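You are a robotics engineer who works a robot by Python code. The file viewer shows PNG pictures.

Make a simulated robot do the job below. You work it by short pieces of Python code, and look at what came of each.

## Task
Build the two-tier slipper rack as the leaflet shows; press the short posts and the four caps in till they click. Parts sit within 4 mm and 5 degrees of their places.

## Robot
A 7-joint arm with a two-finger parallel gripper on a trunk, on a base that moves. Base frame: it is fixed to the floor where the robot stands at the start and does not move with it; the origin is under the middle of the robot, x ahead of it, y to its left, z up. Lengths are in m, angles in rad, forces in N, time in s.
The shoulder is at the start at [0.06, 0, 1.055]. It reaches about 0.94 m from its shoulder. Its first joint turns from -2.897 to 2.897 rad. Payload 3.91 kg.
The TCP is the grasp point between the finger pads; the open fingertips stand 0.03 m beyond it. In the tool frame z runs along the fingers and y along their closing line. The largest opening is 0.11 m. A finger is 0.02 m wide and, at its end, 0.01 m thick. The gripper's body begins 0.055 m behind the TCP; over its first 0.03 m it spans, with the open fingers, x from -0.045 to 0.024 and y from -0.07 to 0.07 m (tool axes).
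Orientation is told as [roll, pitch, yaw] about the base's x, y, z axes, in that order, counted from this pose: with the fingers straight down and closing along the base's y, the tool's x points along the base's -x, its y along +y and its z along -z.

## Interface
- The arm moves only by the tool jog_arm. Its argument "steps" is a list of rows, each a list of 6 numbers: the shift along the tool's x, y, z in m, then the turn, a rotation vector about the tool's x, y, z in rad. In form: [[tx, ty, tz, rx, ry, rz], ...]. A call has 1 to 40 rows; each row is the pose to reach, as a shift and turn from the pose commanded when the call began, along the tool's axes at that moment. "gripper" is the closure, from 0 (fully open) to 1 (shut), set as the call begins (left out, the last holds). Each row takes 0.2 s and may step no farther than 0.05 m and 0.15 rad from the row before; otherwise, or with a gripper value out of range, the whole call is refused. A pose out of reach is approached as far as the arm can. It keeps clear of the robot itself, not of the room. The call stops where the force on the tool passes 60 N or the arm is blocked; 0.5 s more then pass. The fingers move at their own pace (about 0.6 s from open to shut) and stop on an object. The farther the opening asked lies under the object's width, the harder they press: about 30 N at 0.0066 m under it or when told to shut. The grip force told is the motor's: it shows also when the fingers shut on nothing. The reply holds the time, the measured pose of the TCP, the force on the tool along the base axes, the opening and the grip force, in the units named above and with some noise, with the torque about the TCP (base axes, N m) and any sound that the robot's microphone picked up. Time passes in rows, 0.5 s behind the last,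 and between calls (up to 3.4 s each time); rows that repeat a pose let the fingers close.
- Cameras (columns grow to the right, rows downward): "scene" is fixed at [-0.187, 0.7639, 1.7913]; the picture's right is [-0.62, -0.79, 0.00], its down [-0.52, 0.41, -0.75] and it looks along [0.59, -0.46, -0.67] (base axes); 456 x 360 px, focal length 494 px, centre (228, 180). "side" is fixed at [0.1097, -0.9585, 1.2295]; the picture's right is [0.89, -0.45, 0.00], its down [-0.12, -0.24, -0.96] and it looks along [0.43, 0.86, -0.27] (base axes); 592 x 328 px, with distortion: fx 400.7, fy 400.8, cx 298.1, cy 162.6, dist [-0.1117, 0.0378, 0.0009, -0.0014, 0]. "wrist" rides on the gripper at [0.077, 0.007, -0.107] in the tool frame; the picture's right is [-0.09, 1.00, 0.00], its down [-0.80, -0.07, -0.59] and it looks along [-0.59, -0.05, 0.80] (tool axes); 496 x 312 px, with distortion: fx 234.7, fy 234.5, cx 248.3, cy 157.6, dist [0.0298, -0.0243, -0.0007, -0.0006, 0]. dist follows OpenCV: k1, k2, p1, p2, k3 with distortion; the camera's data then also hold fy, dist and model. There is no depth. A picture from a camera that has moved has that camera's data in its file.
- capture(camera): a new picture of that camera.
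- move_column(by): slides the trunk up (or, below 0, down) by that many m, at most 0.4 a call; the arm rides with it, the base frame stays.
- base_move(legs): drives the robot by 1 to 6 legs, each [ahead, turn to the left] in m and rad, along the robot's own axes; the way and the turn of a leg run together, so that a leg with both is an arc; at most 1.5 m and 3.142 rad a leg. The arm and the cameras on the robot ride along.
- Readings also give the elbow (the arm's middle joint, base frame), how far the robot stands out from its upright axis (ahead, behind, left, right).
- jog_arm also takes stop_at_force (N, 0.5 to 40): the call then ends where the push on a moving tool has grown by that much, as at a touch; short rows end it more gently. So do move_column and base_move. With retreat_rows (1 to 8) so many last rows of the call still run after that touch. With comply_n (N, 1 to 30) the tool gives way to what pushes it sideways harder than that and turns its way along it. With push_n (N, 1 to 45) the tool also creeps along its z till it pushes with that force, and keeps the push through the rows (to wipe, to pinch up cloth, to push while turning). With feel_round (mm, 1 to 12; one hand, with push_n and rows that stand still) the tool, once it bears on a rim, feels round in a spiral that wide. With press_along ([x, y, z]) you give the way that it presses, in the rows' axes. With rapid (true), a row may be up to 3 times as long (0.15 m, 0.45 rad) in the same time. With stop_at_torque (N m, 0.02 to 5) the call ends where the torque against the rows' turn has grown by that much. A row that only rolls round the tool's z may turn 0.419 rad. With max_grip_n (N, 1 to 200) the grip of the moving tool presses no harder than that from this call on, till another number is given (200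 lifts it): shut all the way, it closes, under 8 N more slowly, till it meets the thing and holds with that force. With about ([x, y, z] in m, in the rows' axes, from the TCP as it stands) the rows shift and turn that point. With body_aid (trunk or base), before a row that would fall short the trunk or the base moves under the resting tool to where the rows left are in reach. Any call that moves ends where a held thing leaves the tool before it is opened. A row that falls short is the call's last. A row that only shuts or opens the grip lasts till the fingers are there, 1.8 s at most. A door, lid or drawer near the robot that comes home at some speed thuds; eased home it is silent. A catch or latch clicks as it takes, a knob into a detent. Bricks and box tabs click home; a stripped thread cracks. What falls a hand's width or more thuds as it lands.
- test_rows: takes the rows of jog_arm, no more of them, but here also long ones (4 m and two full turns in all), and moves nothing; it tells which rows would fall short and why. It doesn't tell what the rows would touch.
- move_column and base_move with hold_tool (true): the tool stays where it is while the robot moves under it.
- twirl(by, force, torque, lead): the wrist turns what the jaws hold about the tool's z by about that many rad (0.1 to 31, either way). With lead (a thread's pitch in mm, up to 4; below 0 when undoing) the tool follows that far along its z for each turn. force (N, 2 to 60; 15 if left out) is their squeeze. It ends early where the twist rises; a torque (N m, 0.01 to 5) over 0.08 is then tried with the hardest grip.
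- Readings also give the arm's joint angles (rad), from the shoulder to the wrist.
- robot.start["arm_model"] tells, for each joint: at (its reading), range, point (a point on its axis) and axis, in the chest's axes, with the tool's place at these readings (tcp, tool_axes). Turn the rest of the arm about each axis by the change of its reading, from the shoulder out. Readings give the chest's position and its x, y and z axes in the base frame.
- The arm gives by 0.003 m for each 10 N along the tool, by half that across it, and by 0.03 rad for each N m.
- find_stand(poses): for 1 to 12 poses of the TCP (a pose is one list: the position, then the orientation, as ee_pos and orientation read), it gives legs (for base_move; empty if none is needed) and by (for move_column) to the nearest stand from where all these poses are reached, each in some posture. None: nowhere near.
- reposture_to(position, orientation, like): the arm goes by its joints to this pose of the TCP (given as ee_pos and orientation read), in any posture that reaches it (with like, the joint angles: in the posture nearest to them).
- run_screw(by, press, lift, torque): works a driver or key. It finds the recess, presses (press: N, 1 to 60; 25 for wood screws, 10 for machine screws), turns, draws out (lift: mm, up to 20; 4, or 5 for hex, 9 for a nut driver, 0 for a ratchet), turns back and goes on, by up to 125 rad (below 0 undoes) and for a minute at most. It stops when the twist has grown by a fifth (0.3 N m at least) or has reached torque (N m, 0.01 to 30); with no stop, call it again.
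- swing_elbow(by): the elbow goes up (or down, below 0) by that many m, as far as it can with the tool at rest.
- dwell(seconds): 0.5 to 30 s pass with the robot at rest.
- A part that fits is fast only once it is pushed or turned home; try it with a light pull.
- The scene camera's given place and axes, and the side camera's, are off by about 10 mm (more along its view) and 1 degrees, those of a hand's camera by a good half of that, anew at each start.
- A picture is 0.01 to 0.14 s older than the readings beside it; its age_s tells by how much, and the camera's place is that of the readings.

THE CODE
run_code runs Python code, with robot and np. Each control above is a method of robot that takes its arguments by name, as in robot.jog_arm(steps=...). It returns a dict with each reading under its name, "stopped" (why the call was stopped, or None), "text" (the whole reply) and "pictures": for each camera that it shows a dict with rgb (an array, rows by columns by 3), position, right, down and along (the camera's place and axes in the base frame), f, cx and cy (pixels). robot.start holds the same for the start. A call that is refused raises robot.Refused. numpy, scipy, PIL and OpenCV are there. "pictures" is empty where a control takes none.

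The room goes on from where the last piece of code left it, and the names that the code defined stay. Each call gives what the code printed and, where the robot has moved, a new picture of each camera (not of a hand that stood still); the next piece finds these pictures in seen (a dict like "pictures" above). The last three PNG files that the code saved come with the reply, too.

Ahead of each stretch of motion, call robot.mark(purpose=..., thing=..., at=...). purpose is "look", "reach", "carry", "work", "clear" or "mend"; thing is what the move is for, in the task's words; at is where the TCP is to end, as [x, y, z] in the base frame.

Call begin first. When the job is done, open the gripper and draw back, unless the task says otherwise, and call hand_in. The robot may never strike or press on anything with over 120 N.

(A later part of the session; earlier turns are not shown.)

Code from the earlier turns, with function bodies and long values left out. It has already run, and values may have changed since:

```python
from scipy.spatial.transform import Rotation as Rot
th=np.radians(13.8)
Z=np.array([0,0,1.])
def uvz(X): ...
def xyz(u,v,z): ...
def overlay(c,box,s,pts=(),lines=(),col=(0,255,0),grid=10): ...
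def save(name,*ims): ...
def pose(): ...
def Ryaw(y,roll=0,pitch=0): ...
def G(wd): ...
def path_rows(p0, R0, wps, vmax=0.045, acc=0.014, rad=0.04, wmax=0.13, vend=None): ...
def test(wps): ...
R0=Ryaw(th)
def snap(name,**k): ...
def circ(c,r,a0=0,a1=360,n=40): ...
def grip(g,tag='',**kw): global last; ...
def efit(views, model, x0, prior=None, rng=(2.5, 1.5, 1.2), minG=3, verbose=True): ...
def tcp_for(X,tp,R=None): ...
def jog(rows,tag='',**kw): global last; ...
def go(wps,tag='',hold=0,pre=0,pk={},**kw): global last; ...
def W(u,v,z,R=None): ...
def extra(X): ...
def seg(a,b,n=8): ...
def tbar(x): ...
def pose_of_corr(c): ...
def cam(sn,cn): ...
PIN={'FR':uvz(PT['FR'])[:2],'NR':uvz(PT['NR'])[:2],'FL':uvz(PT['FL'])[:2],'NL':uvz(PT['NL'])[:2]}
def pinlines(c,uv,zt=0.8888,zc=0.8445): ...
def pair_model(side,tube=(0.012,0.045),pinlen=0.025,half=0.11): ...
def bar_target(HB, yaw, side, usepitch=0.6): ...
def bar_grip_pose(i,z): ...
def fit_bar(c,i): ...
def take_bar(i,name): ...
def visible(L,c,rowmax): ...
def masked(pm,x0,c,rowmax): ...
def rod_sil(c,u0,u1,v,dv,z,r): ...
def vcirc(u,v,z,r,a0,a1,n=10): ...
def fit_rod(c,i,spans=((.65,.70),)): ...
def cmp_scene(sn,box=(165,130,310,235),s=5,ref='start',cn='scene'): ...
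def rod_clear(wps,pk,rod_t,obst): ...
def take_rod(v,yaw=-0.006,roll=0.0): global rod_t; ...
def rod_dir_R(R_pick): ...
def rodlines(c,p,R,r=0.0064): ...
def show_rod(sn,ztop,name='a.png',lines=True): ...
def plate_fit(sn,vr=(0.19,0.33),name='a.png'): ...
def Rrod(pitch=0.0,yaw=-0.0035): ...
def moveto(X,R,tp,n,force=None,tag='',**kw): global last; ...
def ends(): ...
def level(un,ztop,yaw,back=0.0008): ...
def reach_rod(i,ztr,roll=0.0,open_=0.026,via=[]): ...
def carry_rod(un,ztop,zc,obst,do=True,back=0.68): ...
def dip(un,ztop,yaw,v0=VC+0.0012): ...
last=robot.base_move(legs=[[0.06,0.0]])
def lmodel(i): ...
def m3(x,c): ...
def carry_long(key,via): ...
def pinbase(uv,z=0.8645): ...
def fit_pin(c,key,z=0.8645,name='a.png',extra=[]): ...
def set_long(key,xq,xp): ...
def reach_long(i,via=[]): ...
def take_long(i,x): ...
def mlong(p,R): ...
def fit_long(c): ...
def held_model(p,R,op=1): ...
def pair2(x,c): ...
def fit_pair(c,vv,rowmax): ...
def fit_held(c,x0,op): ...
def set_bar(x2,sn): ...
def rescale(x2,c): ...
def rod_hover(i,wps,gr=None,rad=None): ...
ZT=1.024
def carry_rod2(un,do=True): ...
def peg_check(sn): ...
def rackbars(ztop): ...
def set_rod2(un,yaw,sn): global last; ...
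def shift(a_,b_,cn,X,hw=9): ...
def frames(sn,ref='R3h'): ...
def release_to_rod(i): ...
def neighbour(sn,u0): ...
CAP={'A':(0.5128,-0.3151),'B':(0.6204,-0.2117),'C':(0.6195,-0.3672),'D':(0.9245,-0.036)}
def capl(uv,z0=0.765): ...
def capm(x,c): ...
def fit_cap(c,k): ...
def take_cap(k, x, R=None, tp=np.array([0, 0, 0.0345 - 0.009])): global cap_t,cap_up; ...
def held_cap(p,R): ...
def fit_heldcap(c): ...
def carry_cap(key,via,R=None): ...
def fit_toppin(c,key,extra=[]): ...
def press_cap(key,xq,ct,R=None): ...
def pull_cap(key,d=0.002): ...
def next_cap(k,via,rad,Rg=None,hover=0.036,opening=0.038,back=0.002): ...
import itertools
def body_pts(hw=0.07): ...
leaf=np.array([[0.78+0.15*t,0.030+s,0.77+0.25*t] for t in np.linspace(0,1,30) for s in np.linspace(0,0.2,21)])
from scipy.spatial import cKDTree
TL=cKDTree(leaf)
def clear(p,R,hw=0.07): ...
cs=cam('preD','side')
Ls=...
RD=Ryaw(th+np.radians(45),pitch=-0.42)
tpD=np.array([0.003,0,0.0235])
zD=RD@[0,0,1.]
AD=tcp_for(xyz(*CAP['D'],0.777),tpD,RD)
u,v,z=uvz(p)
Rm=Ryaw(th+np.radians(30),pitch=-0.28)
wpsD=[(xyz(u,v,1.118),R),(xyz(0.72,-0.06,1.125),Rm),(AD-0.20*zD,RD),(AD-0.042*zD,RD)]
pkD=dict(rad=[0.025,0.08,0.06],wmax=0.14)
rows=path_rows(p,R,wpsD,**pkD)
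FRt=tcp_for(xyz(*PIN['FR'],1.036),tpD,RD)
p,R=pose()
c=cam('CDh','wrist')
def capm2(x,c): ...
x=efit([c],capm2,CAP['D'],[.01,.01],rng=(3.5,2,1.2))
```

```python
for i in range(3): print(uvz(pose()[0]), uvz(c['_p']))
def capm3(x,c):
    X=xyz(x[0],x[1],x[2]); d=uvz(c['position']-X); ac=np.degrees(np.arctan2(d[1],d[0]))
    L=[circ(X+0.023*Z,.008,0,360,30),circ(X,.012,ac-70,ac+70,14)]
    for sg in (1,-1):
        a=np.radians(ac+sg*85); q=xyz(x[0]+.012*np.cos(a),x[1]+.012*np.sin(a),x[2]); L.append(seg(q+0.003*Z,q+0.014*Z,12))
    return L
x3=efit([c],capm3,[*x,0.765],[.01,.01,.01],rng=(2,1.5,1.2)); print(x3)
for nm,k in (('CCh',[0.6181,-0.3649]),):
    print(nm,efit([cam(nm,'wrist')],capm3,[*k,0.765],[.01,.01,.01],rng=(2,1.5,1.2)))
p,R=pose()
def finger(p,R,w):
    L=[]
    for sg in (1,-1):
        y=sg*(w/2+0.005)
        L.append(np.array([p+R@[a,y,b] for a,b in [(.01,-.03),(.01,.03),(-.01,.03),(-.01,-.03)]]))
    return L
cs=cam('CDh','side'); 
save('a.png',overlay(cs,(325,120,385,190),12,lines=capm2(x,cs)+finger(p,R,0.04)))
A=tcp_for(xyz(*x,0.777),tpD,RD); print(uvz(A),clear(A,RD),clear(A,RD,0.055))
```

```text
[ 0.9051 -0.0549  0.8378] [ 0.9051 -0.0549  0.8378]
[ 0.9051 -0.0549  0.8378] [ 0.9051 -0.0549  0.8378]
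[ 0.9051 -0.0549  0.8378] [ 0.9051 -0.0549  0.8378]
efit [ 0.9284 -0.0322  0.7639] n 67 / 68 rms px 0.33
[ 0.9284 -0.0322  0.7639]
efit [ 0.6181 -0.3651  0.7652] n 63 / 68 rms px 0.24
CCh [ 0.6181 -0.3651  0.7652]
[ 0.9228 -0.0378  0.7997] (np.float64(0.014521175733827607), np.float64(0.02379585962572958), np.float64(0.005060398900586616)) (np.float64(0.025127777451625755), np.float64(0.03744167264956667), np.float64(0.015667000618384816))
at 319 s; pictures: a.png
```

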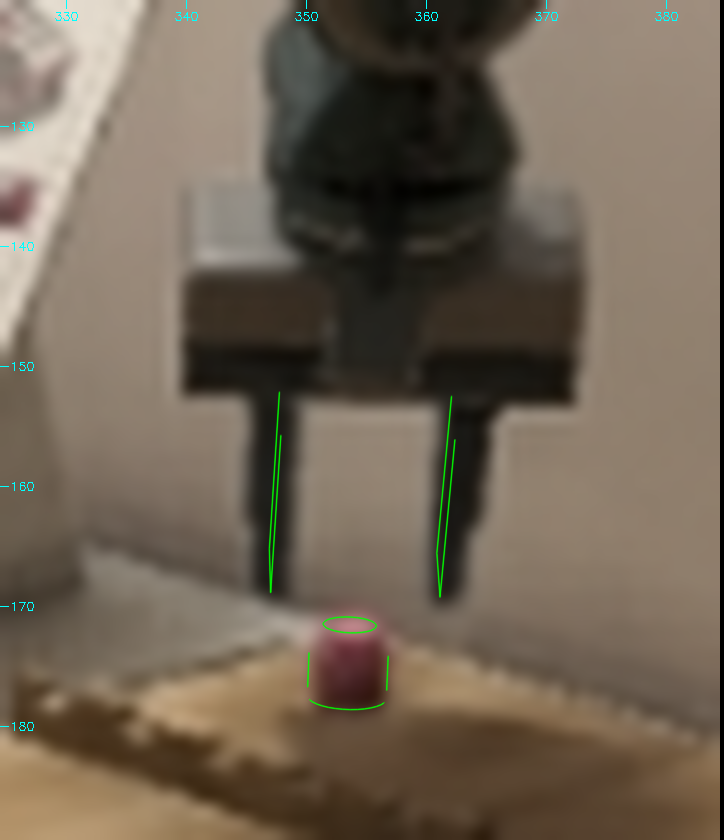

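```python
xD=np.array([0.9279,-0.0326])
A=tcp_for(xyz(*xD,0.7768),tpD,RD)
robot.mark(purpose='reach',thing='cap',at=list(A))
go([(A-0.02*zD,RD),(A,RD)],pk=dict(acc=0.007,rad=[0.005]),stop_at_force=6)
if last['stopped'] is None:
    p,Rg=grip(1.0,'shut'); snap('CDg')
    cap_up=Rg.T@Z; cap_t=Rg.T@(xyz(*xD,0.765)-p); cap_t[1]=0; print('cap foot in tool',cap_t,cap_up)
    c=cam('CDg','wrist'); ct,L=fit_heldcap(c); print(ct)
    save('a.png',overlay(c,(195,60,305,170),7,lines=L))
```

```text
n=5 t 321.1 uvz [ 0.9235 -0.0379  0.7999] rpy [-0.0006 -0.4186  0.7825] F [ 0.6 -0.6  0.2] T [ 0.03 -0.02 -0.02] w 0.0401 g 0.1 stop None ["joints allow a turn about the tool's z of: [4.712, -2.618]"]
shut t 321.6 uvz [ 0.9235 -0.0379  0.7997] rpy [-0.0005 -0.4185  0.7825] F [0.3 0.7 0.3] T [ 0.01 -0.   -0.01] w 0.0228 g 29.4 stop None ['mean force: [0.28, 0.17, -0.37]', "joints allow a turn about the tool's z of: [4.712, -2.618]"]
cap foot in tool [0.0078 0.     0.0345] [-0.4064 -0.0004 -0.9137]
efit [ 0.0012 -0.      0.0001] n 44 / 46 rms px 0.34
[ 0.0089 -0.      0.034 ]
at 322 s; pictures: scene, wrist, side, a.png
```

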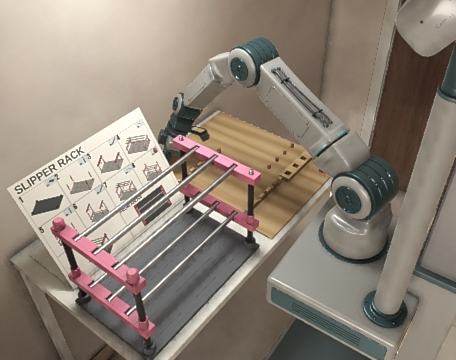

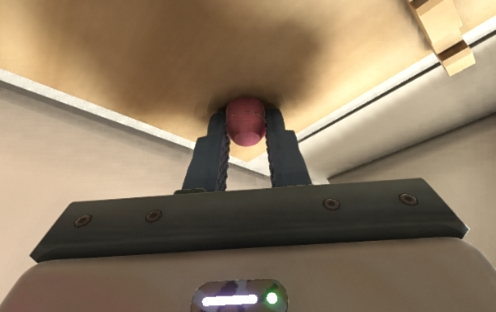

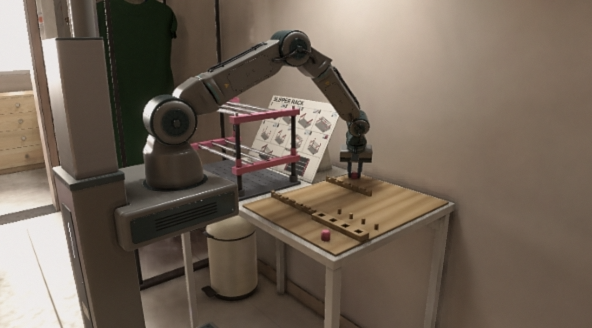

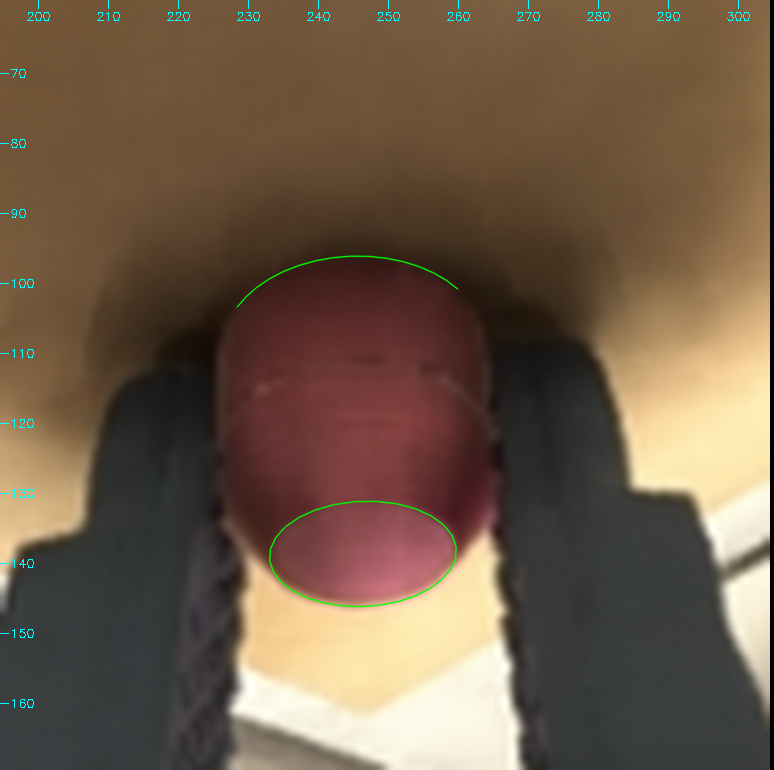

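```python
cap_t=ct.copy()
p,Rn=pose(); tg=tcp_for(xyz(*PIN['FR'],1.0355+0.02),cap_t,RD)
robot.mark(purpose='carry',thing='cap',at=list(tg))
wps=[(p+0.02*Z-0.005*zD,RD),(p+0.02*Z-0.15*zD,RD),(xyz(0.775,0.0,1.118),RD),(tg+0.018*Z,RD),(tg,RD)]
pk=dict(rad=[0.015,0.06,0.05,0.016],vmax=0.045,acc=0.012)
for r in path_rows(p,Rn,wps,**pk):
    P=p+Rn@np.array(r[:3]); print(np.round(uvz(P+RD@cap_t),3),np.round(clear(P,RD),3))
go(wps,pk=pk)
snap('FRC'); c=cam('FRC','wrist')
ct,L=fit_heldcap(c); print(ct)
def pinm(x,c):
    X=xyz(x[0],x[1],ZT); d=uvz(c['position']-X); ac=np.degrees(np.arctan2(d[1],d[0]))
    L=[circ(X,.0066,ac-75,ac+75,20)]
    for sg in (1,-1): L.append(seg(xyz(x[0]-0.040,x[1]+sg*.014,ZT),xyz(x[0]-0.004,x[1]+sg*.014,ZT),12))
    return L
xq=efit([c],pinm,PIN['FR'],[.005,.005],rng=(3.5,1.8,1.2)); print(xq,PIN['FR'])
save('a.png',overlay(c,(190,40,310,155),8,lines=pinm(xq,c)+L),overlay(c,(210,50,290,155),8))
```

```text
[ 0.927 -0.035  0.776] [0.015 0.02  0.006]
[ 0.923 -0.038  0.798] [0.018 0.018 0.009]
[ 0.914 -0.047  0.828] [0.027 0.019 0.019]
[ 0.902 -0.059  0.866] [0.039 0.045 0.031]
[ 0.888 -0.067  0.904] [0.053 0.074 0.038]
[ 0.87  -0.064  0.941] [0.071 0.098 0.05 ]
[ 0.85  -0.051  0.974] [0.091 0.116 9.   ]
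[ 0.829 -0.035  1.006] [0.112 0.137 9.   ]
[ 0.809 -0.019  1.038] [0.133 0.162 9.   ]
[0.786 0.001 1.067] [0.155 0.186 9.   ]
[0.761 0.031 1.079] [0.18 0.2  9.  ]
[0.742 0.058 1.076] [0.199 0.205 9.   ]
[0.732 0.073 1.066] [0.21  0.205 9.   ]
[0.731 0.074 1.055] [0.21  0.197 9.   ]
 n=14 t 324.9 uvz [0.7248 0.0722 1.0894] rpy [ 0.     -0.4182  0.7836] F [-0.1  0.  -0.2] T [ 0.01 -0.03  0.04] w 0.0228 g 29.8 stop None ["joints allow a turn about the tool's z of: [4.014, -2.094]"]
efit [-0.0014 -0.0001 -0.0009] n 45 / 46 rms px 0.24
[ 0.0079 -0.0002  0.0354]
efit [0.7321 0.0759] n 44 / 44 rms px 0.31
[0.7321 0.0759] [0.731  0.0744]
at 325 s; pictures: scene, wrist, side, a.png
```

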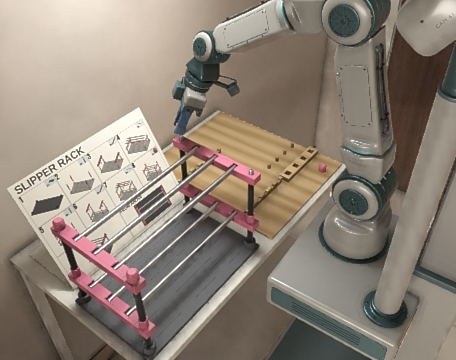

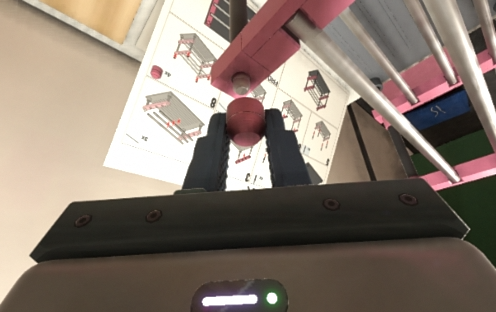

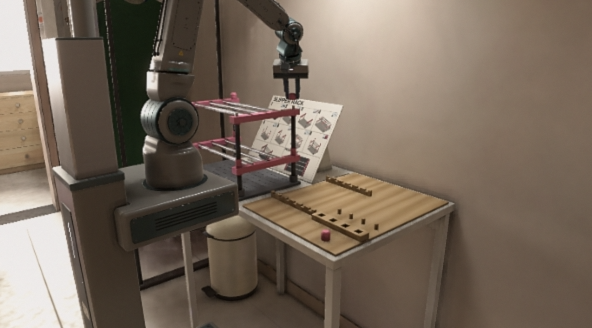

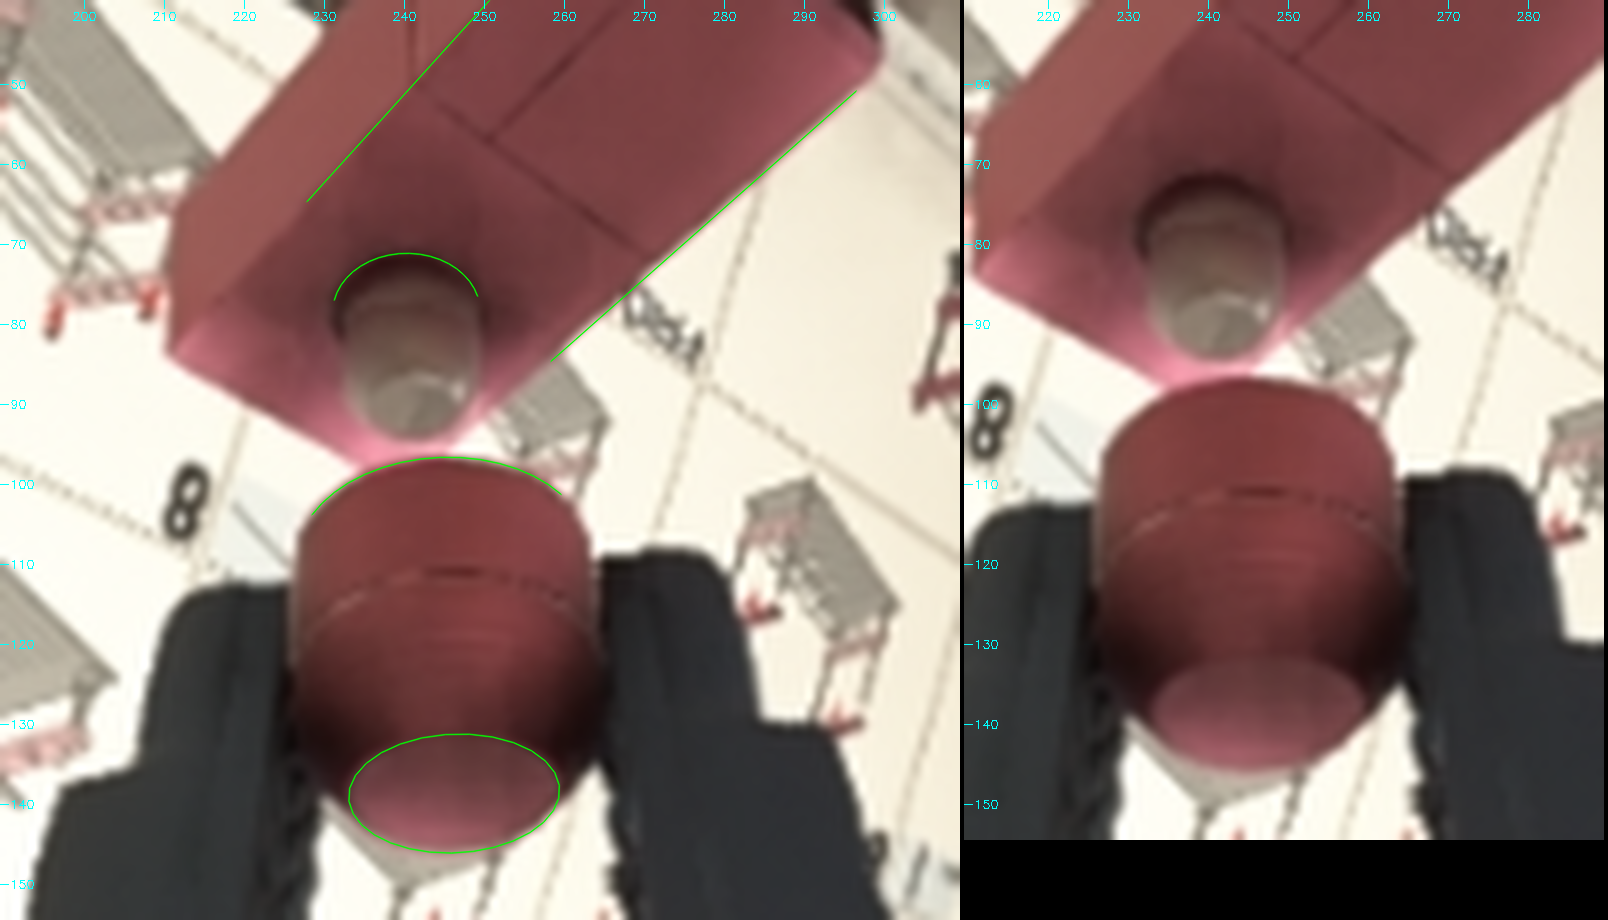

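```python
ct=np.array([0.0083,-0.0001,0.0348])
press_cap('FR',xq,ct,R=RD)
save('a.png',overlay(cam('FRCd','wrist'),(195,50,305,160),7))
```

```text
lower t 327.9 uvz [0.7276 0.0716 1.0584] rpy [ 0.0003 -0.4264  0.781 ] F [0.1 0.4 0.4] T [0.03 0.07 0.02] w 0.0228 g 29.8 stop stopped in row 11: the force on the tool changed by as much as was asked; the commanded pose now lies on the row's line, as far along as the tool got ["joints allow a turn about the tool's z of: [4.189, -2.094]", 'heard: snap', "stopped in row 11: the force on the tool changed by as much as was asked; the commanded pose now lies on the row's line, as far along as the tool got"]
   point at [0.7325 0.0763 1.0233]
at 328 s; pictures: scene, wrist, side, a.png
```

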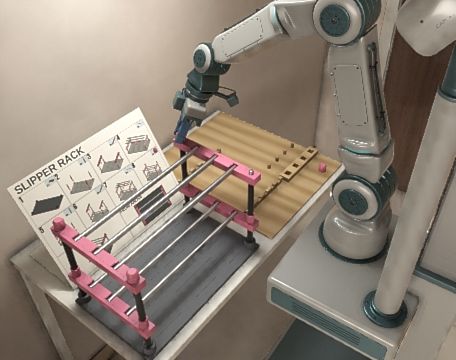

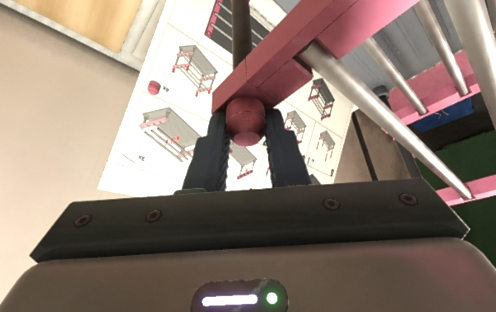

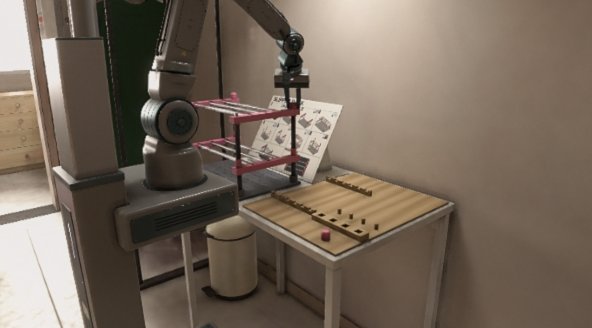

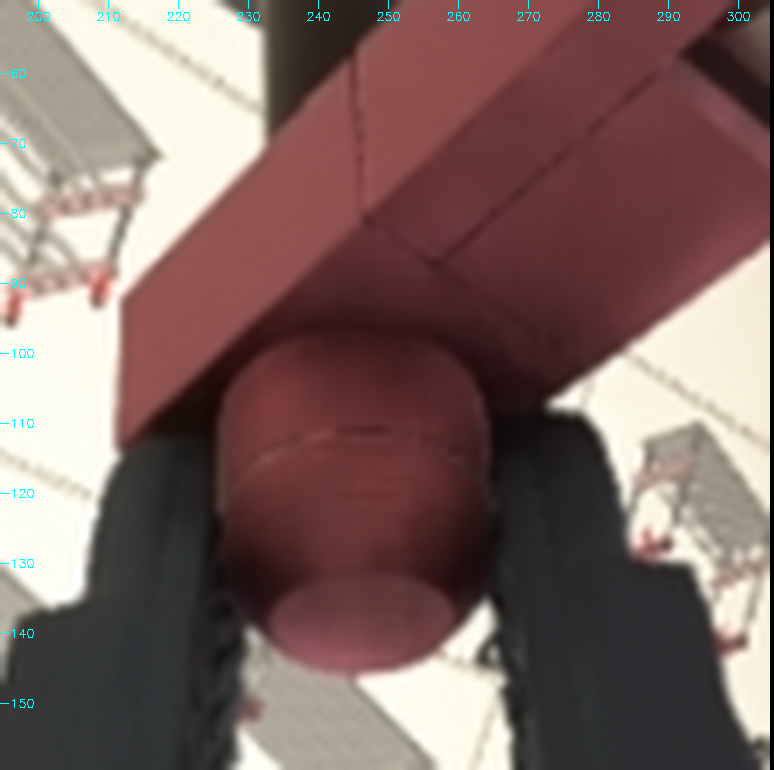

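```python
pull_cap('FR',0.002)
save('a.png',overlay(cam('FRCd','wrist'),(205,55,290,150),6),overlay(cam('FRCp','wrist'),(205,55,290,150),6))
```

```text
pull t 328.7 uvz [0.7275 0.0708 1.0591] rpy [ 0.0002 -0.4263  0.7832] F [ 0.4  1.2 -1. ] T [ 0.1   0.01 -0.01] w 0.0228 g 30.3 stop None ['mean force: [-0.48, 0.49, -1.8]', "joints allow a turn about the tool's z of: [4.189, -2.094]"]
at 329 s; pictures: scene, wrist, side, a.png
```

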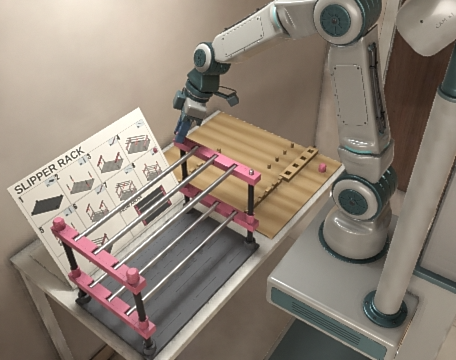

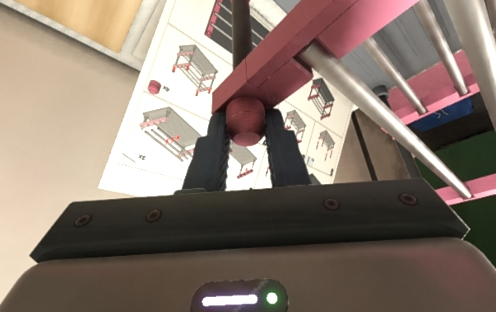

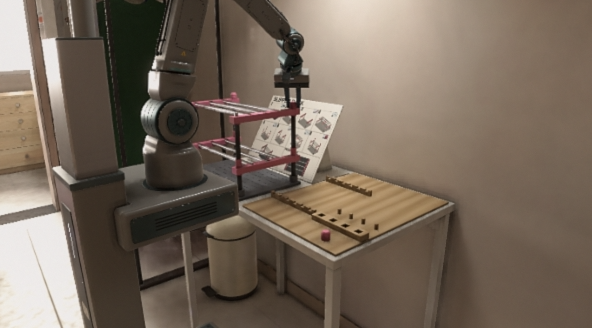

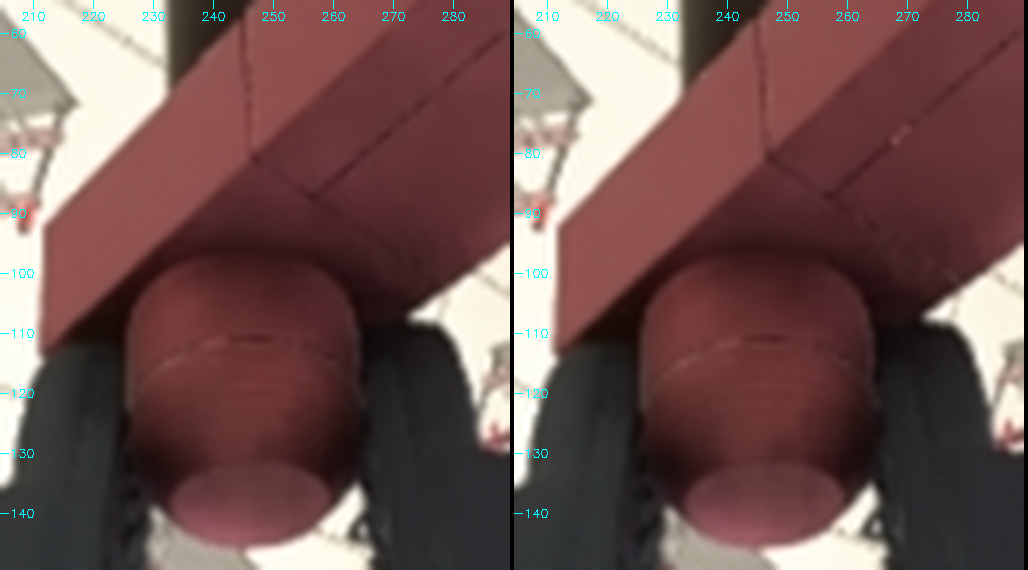

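```python
p,R=pose(); up_=R.T@Z
robot.mark(purpose='clear',thing='cap',at=list(p+0.05*Z))
jog([np.r_[-up_*0.001,0,0,0]],'ease')
grip(G(0.038),'open'); snap('CrelA')
p,R=pose()
tp=np.array([0,0,0.0255]); A=tcp_for(xyz(*CAP['A'],0.774),tp,R0)
robot.mark(purpose='reach',thing='cap',at=list(A))
wps=[(p+0.012*Z-0.05*zD,R),(xyz(0.62,-0.12,1.08),Ryaw(th+np.radians(22),pitch=-0.2)),(A+0.15*Z,R0),(A+0.036*Z,R0)]
pk=dict(rad=[0.025,0.08,0.05],wmax=0.14)
rows=path_rows(p,R,wps,**pk); t=robot.test_rows(steps=rows)['text']; print(t)
assert 'every row is in reach' in t
go(wps,pk=pk)
snap('CAh'); c=cam('CAh','wrist'); x=fit_cap(c,'A'); print(x,CAP['A'])
save('a.png',overlay(c,(195,50,305,160),7,lines=capm(x,c)),overlay(cam('CrelA','wrist'),(195,50,305,160),7))
```

```text
ease t 329.1 uvz [0.7275 0.0709 1.0587] rpy [ 0.     -0.4259  0.783 ] F [-0.4  0.9 -1.2] T [ 0.07  0.01 -0.03] w 0.0228 g 29.9 stop None ["joints allow a turn about the tool's z of: [4.189, -2.094]"]
open t 329.7 uvz [0.7291 0.0711 1.0585] rpy [ 0.0014 -0.4238  0.7913] F [-0.1  0.3  0.5] T [ 0.04 -0.01  0.01] w 0.0381 g 0.1 stop None ['mean force: [-0.22, 0.11, -0.63]', "joints allow a turn about the tool's z of: [4.189, -2.094]"]
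every row is in reach
 n=18 t 333.7 uvz [ 0.5096 -0.315   0.8379] rpy [-0.0023 -0.0024 -0.0047] F [-0.8  1.1  0. ] T [ 0.04 -0.01 -0.01] w 0.0381 g 0.1 stop None ["joints allow a turn about the tool's z of: [5.061, -3.142]"]
efit [ 0.5134 -0.3133] n 55 / 62 rms px 0.36
[ 0.5134 -0.3133] (0.5128, -0.3151)
at 334 s; pictures: scene, wrist, side, a.png
```

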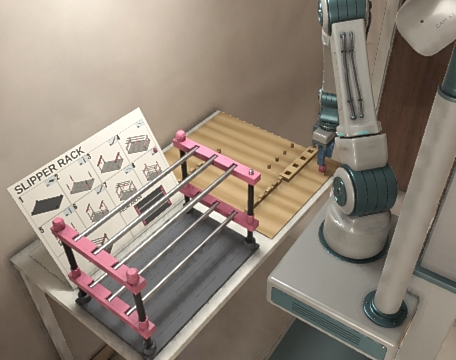

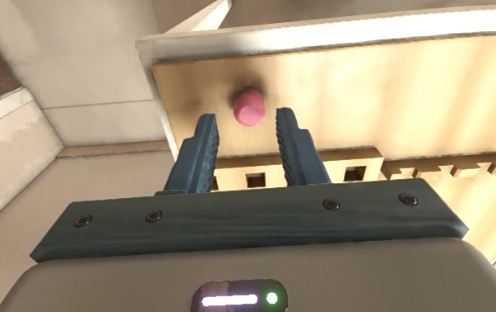

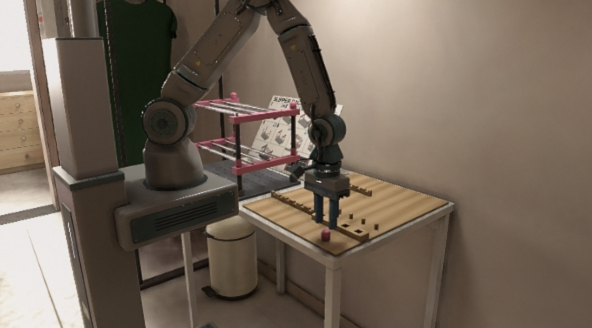

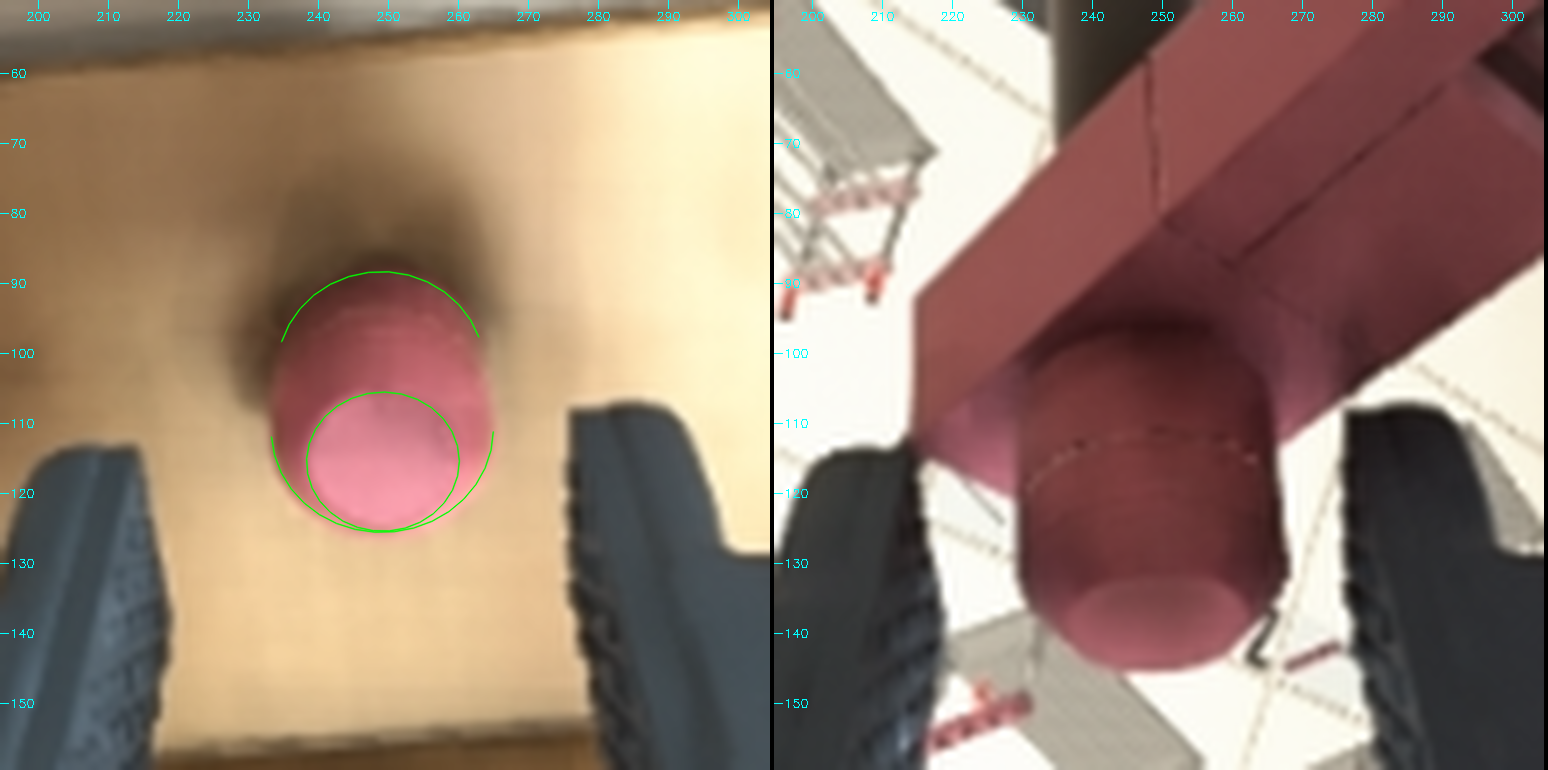

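```python
via=[W(0.525,-0.10,1.085),W(0.513,0.055,1.118)]
t=test([(tcp_for(xyz(*x,0.774),tp,R0)+0.09*Z,R0)]+via+[W(*PIN['NR'],1.09),W(*PIN['NR'],1.05)]); print(t)
assert 'every row is in reach' in t
take_cap('A',x)
c=carry_cap('NR',via)
ct,L=fit_heldcap(c); xq=fit_toppin(c,'NR',L)
print(ct,xq,PIN['NR'])
```

```text
every row is in reach
 n=4 t 334.9 uvz [ 0.5124 -0.3142  0.7997] rpy [-0.0038 -0.0026 -0.0034] F [-0.4 -0.3  0.5] T [0.02 0.   0.01] w 0.0381 g 0.1 stop None ["joints allow a turn about the tool's z of: [5.061, -3.142]"]
shut t 335.5 uvz [ 0.5124 -0.3142  0.7998] rpy [-0.004  -0.0029 -0.0033] F [ 0.  -0.8 -0.3] T [ 0.01  0.01 -0.02] w 0.0231 g 30.1 stop None ['mean force: [0.15, 0.15, 0.0]', "joints allow a turn about the tool's z of: [5.061, -3.142]"]
cap foot in tool [-0.0008  0.      0.0348]
 n=16 t 339.2 uvz [0.5119 0.0738 1.0905] rpy [0.0029 0.0011 0.0019] F [-0.1 -0.7 -0.7] T [ 0.01  0.01 -0.01] w 0.0231 g 29.9 stop None ["joints allow a turn about the tool's z of: [2.967, -3.491]"]
efit [ 0.0015 -0.     -0.0002] n 41 / 46 rms px 0.29
efit [0.5112 0.0737] n 40 / 40 rms px 0.39
[ 0.0007 -0.      0.035 ] [0.5112 0.0737] [0.5109 0.0749]
at 339 s; pictures: scene, wrist, side, a.png
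```

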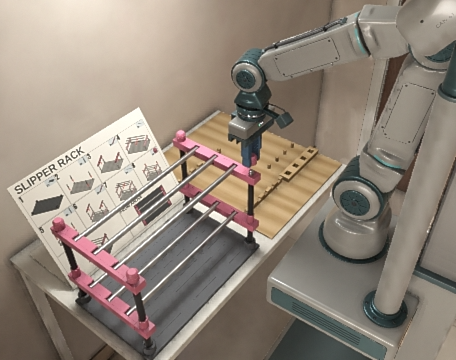

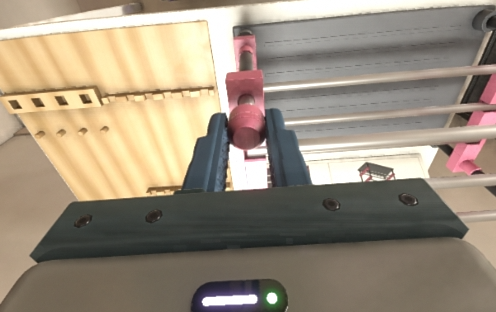

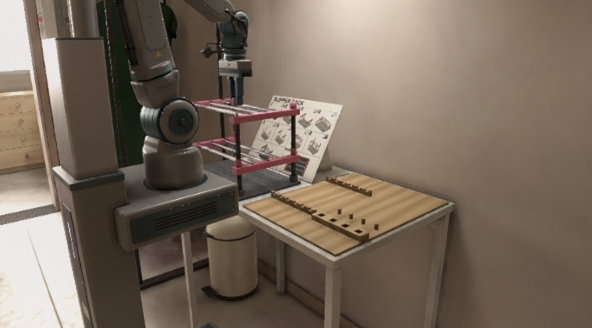

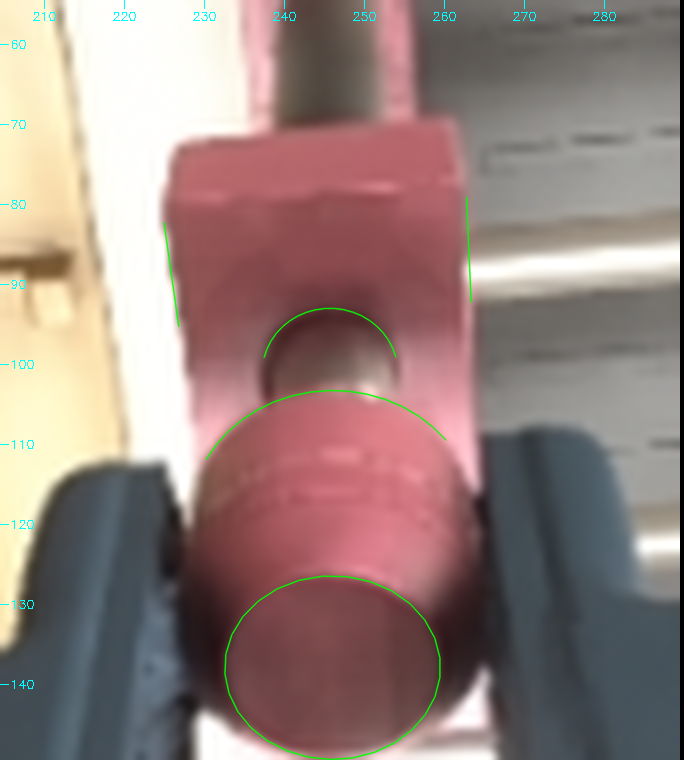

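```python
press_cap('NR',xq,ct)
save('a.png',overlay(cam('NRCd','wrist'),(195,50,305,160),7))
```

```text
lower t 342.2 uvz [0.5127 0.0739 1.0596] rpy [ 0.0012 -0.0017  0.0007] F [0.4 0.3 0.6] T [-0.06 -0.1   0.01] w 0.023 g 30.1 stop stopped in row 11: the force on the tool changed by as much as was asked; the commanded pose now lies on the row's line, as far along as the tool got ["joints allow a turn about the tool's z of: [2.967, -3.491]", 'heard: snap', "stopped in row 11: the force on the tool changed by as much as was asked; the commanded pose now lies on the row's line, as far along as the tool got"]
   point at [0.5121 0.0739 1.0246]
at 342 s; pictures: scene, wrist, side, a.png
```

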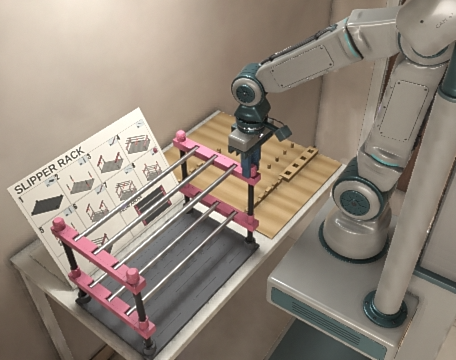

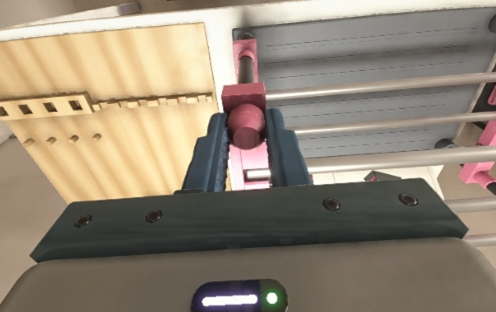

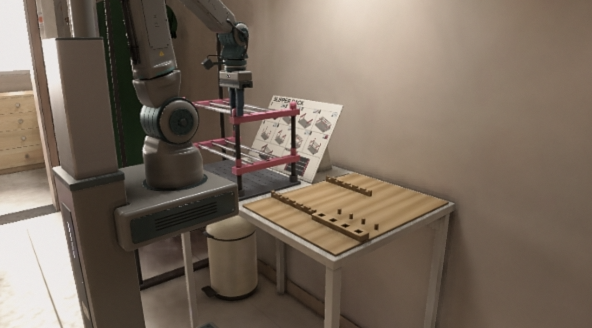

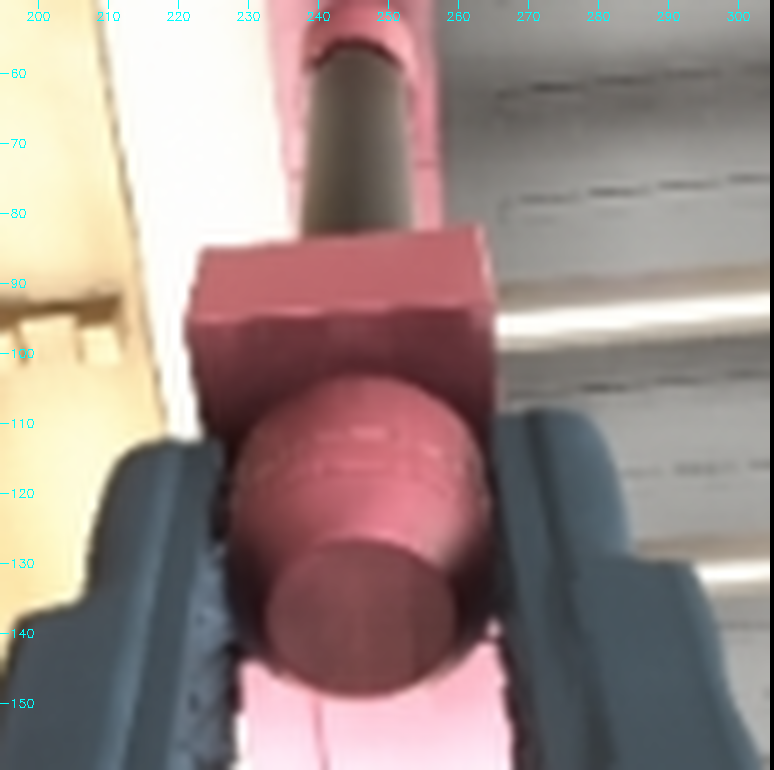

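```python
pull_cap('NR',0.002)
save('a.png',overlay(cam('NRCd','wrist'),(205,55,290,150),6),overlay(cam('NRCp','wrist'),(205,55,290,150),6))
```

```text
pull t 343.1 uvz [0.5105 0.0749 1.0608] rpy [ 0.0028 -0.0022  0.0044] F [ 1.  -0.8 -2.2] T [-0.07 -0.09  0.  ] w 0.023 g 30.4 stop None ['mean force: [1.2, -0.22, -1.52]', "joints allow a turn about the tool's z of: [2.967, -3.491]"]
at 343 s; pictures: scene, wrist, side, a.png
```

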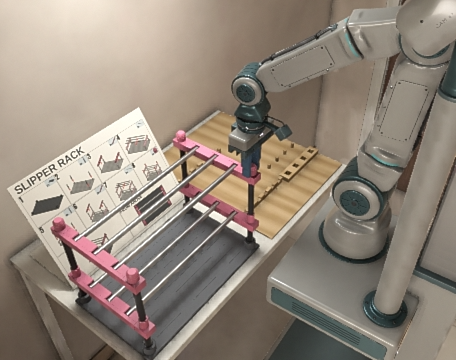

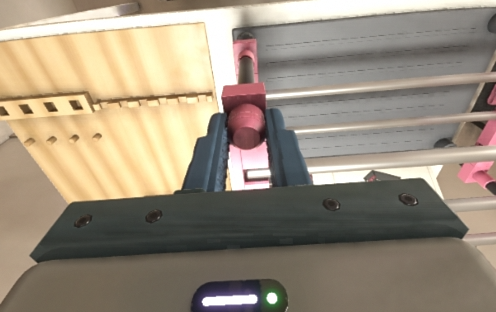

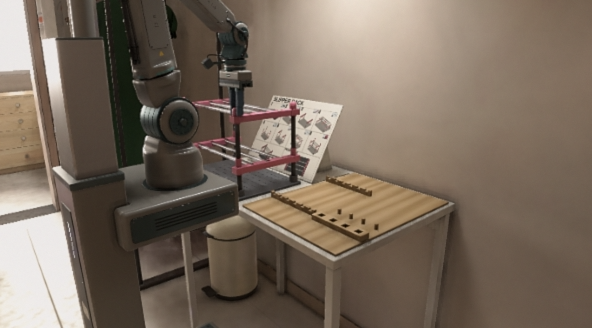

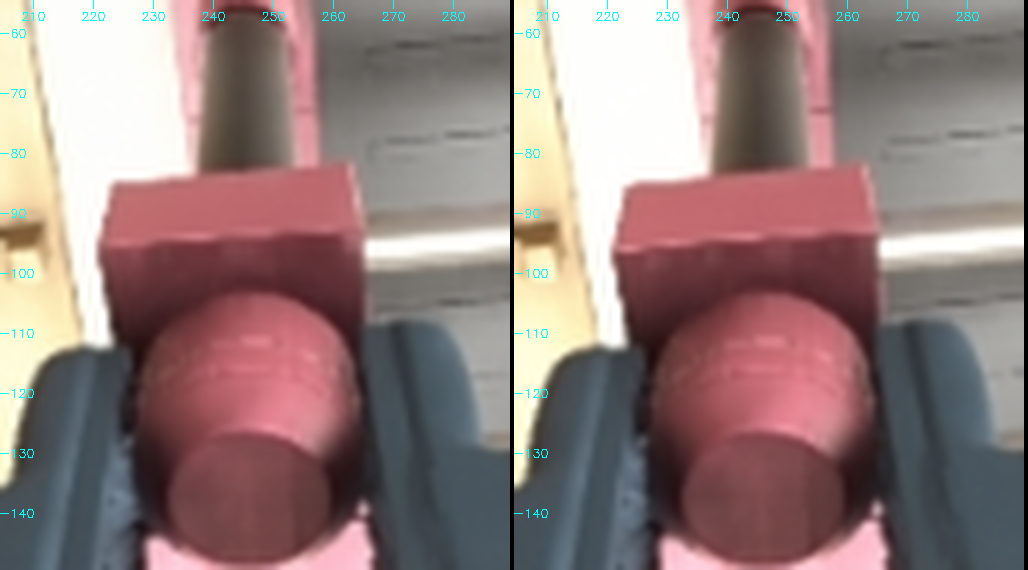

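```python
p,R=pose(); up_=R.T@Z; u,v,z=uvz(p)
end=W(0.55,-0.08,1.20)
robot.mark(purpose='clear',thing='slipper rack',at=list(end[0]))
t=test([(xyz(u,v,1.14),R),end]); print(t); assert 'every row is in reach' in t
jog([np.r_[-up_*0.0015,0,0,0]],'ease')
grip(G(0.040),'open'); snap('CrelEnd')
go([(xyz(u,v,1.15),R),end],pk=dict(rad=[0.04]),gripper=0.0)
snap('END')
save('a.png',overlay(cam('END','scene'),(35,115,280,360),4))
save('b.png',overlay(cam('END','side'),(180,80,330,210),7))
save('c.png',overlay(cam('END','wrist'),(200,0,496,200),4))
```

```text
every row is in reach
ease t 343.6 uvz [0.5107 0.0751 1.0593] rpy [ 0.0023 -0.0035  0.0041] F [ 1.1  0.8 -1.3] T [ 0.02 -0.14  0.01] w 0.023 g 29.7 stop None ["joints allow a turn about the tool's z of: [2.967, -3.491]"]
open t 344.2 uvz [0.5102 0.0735 1.0581] rpy [-0.0024  0.0044  0.0025] F [0.5 0.8 0.6] T [ 0.01  0.02 -0.01] w 0.0399 g 0.0 stop None ['mean force: [0.56, 0.24, -0.65]', "joints allow a turn about the tool's z of: [2.967, -3.491]"]
 n=8 t 346.4 uvz [ 0.5501 -0.0802  1.1999] rpy [ 0.0029 -0.0027  0.0033] F [-0.  -0.6  0.1] T [ 0.01  0.01 -0.03] w 0.1102 g 0.1 stop None ["joints allow a turn about the tool's z of: [3.316, -4.014]"]
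at 346 s; pictures: scene, wrist, side, a.png, b.png, c.png
```

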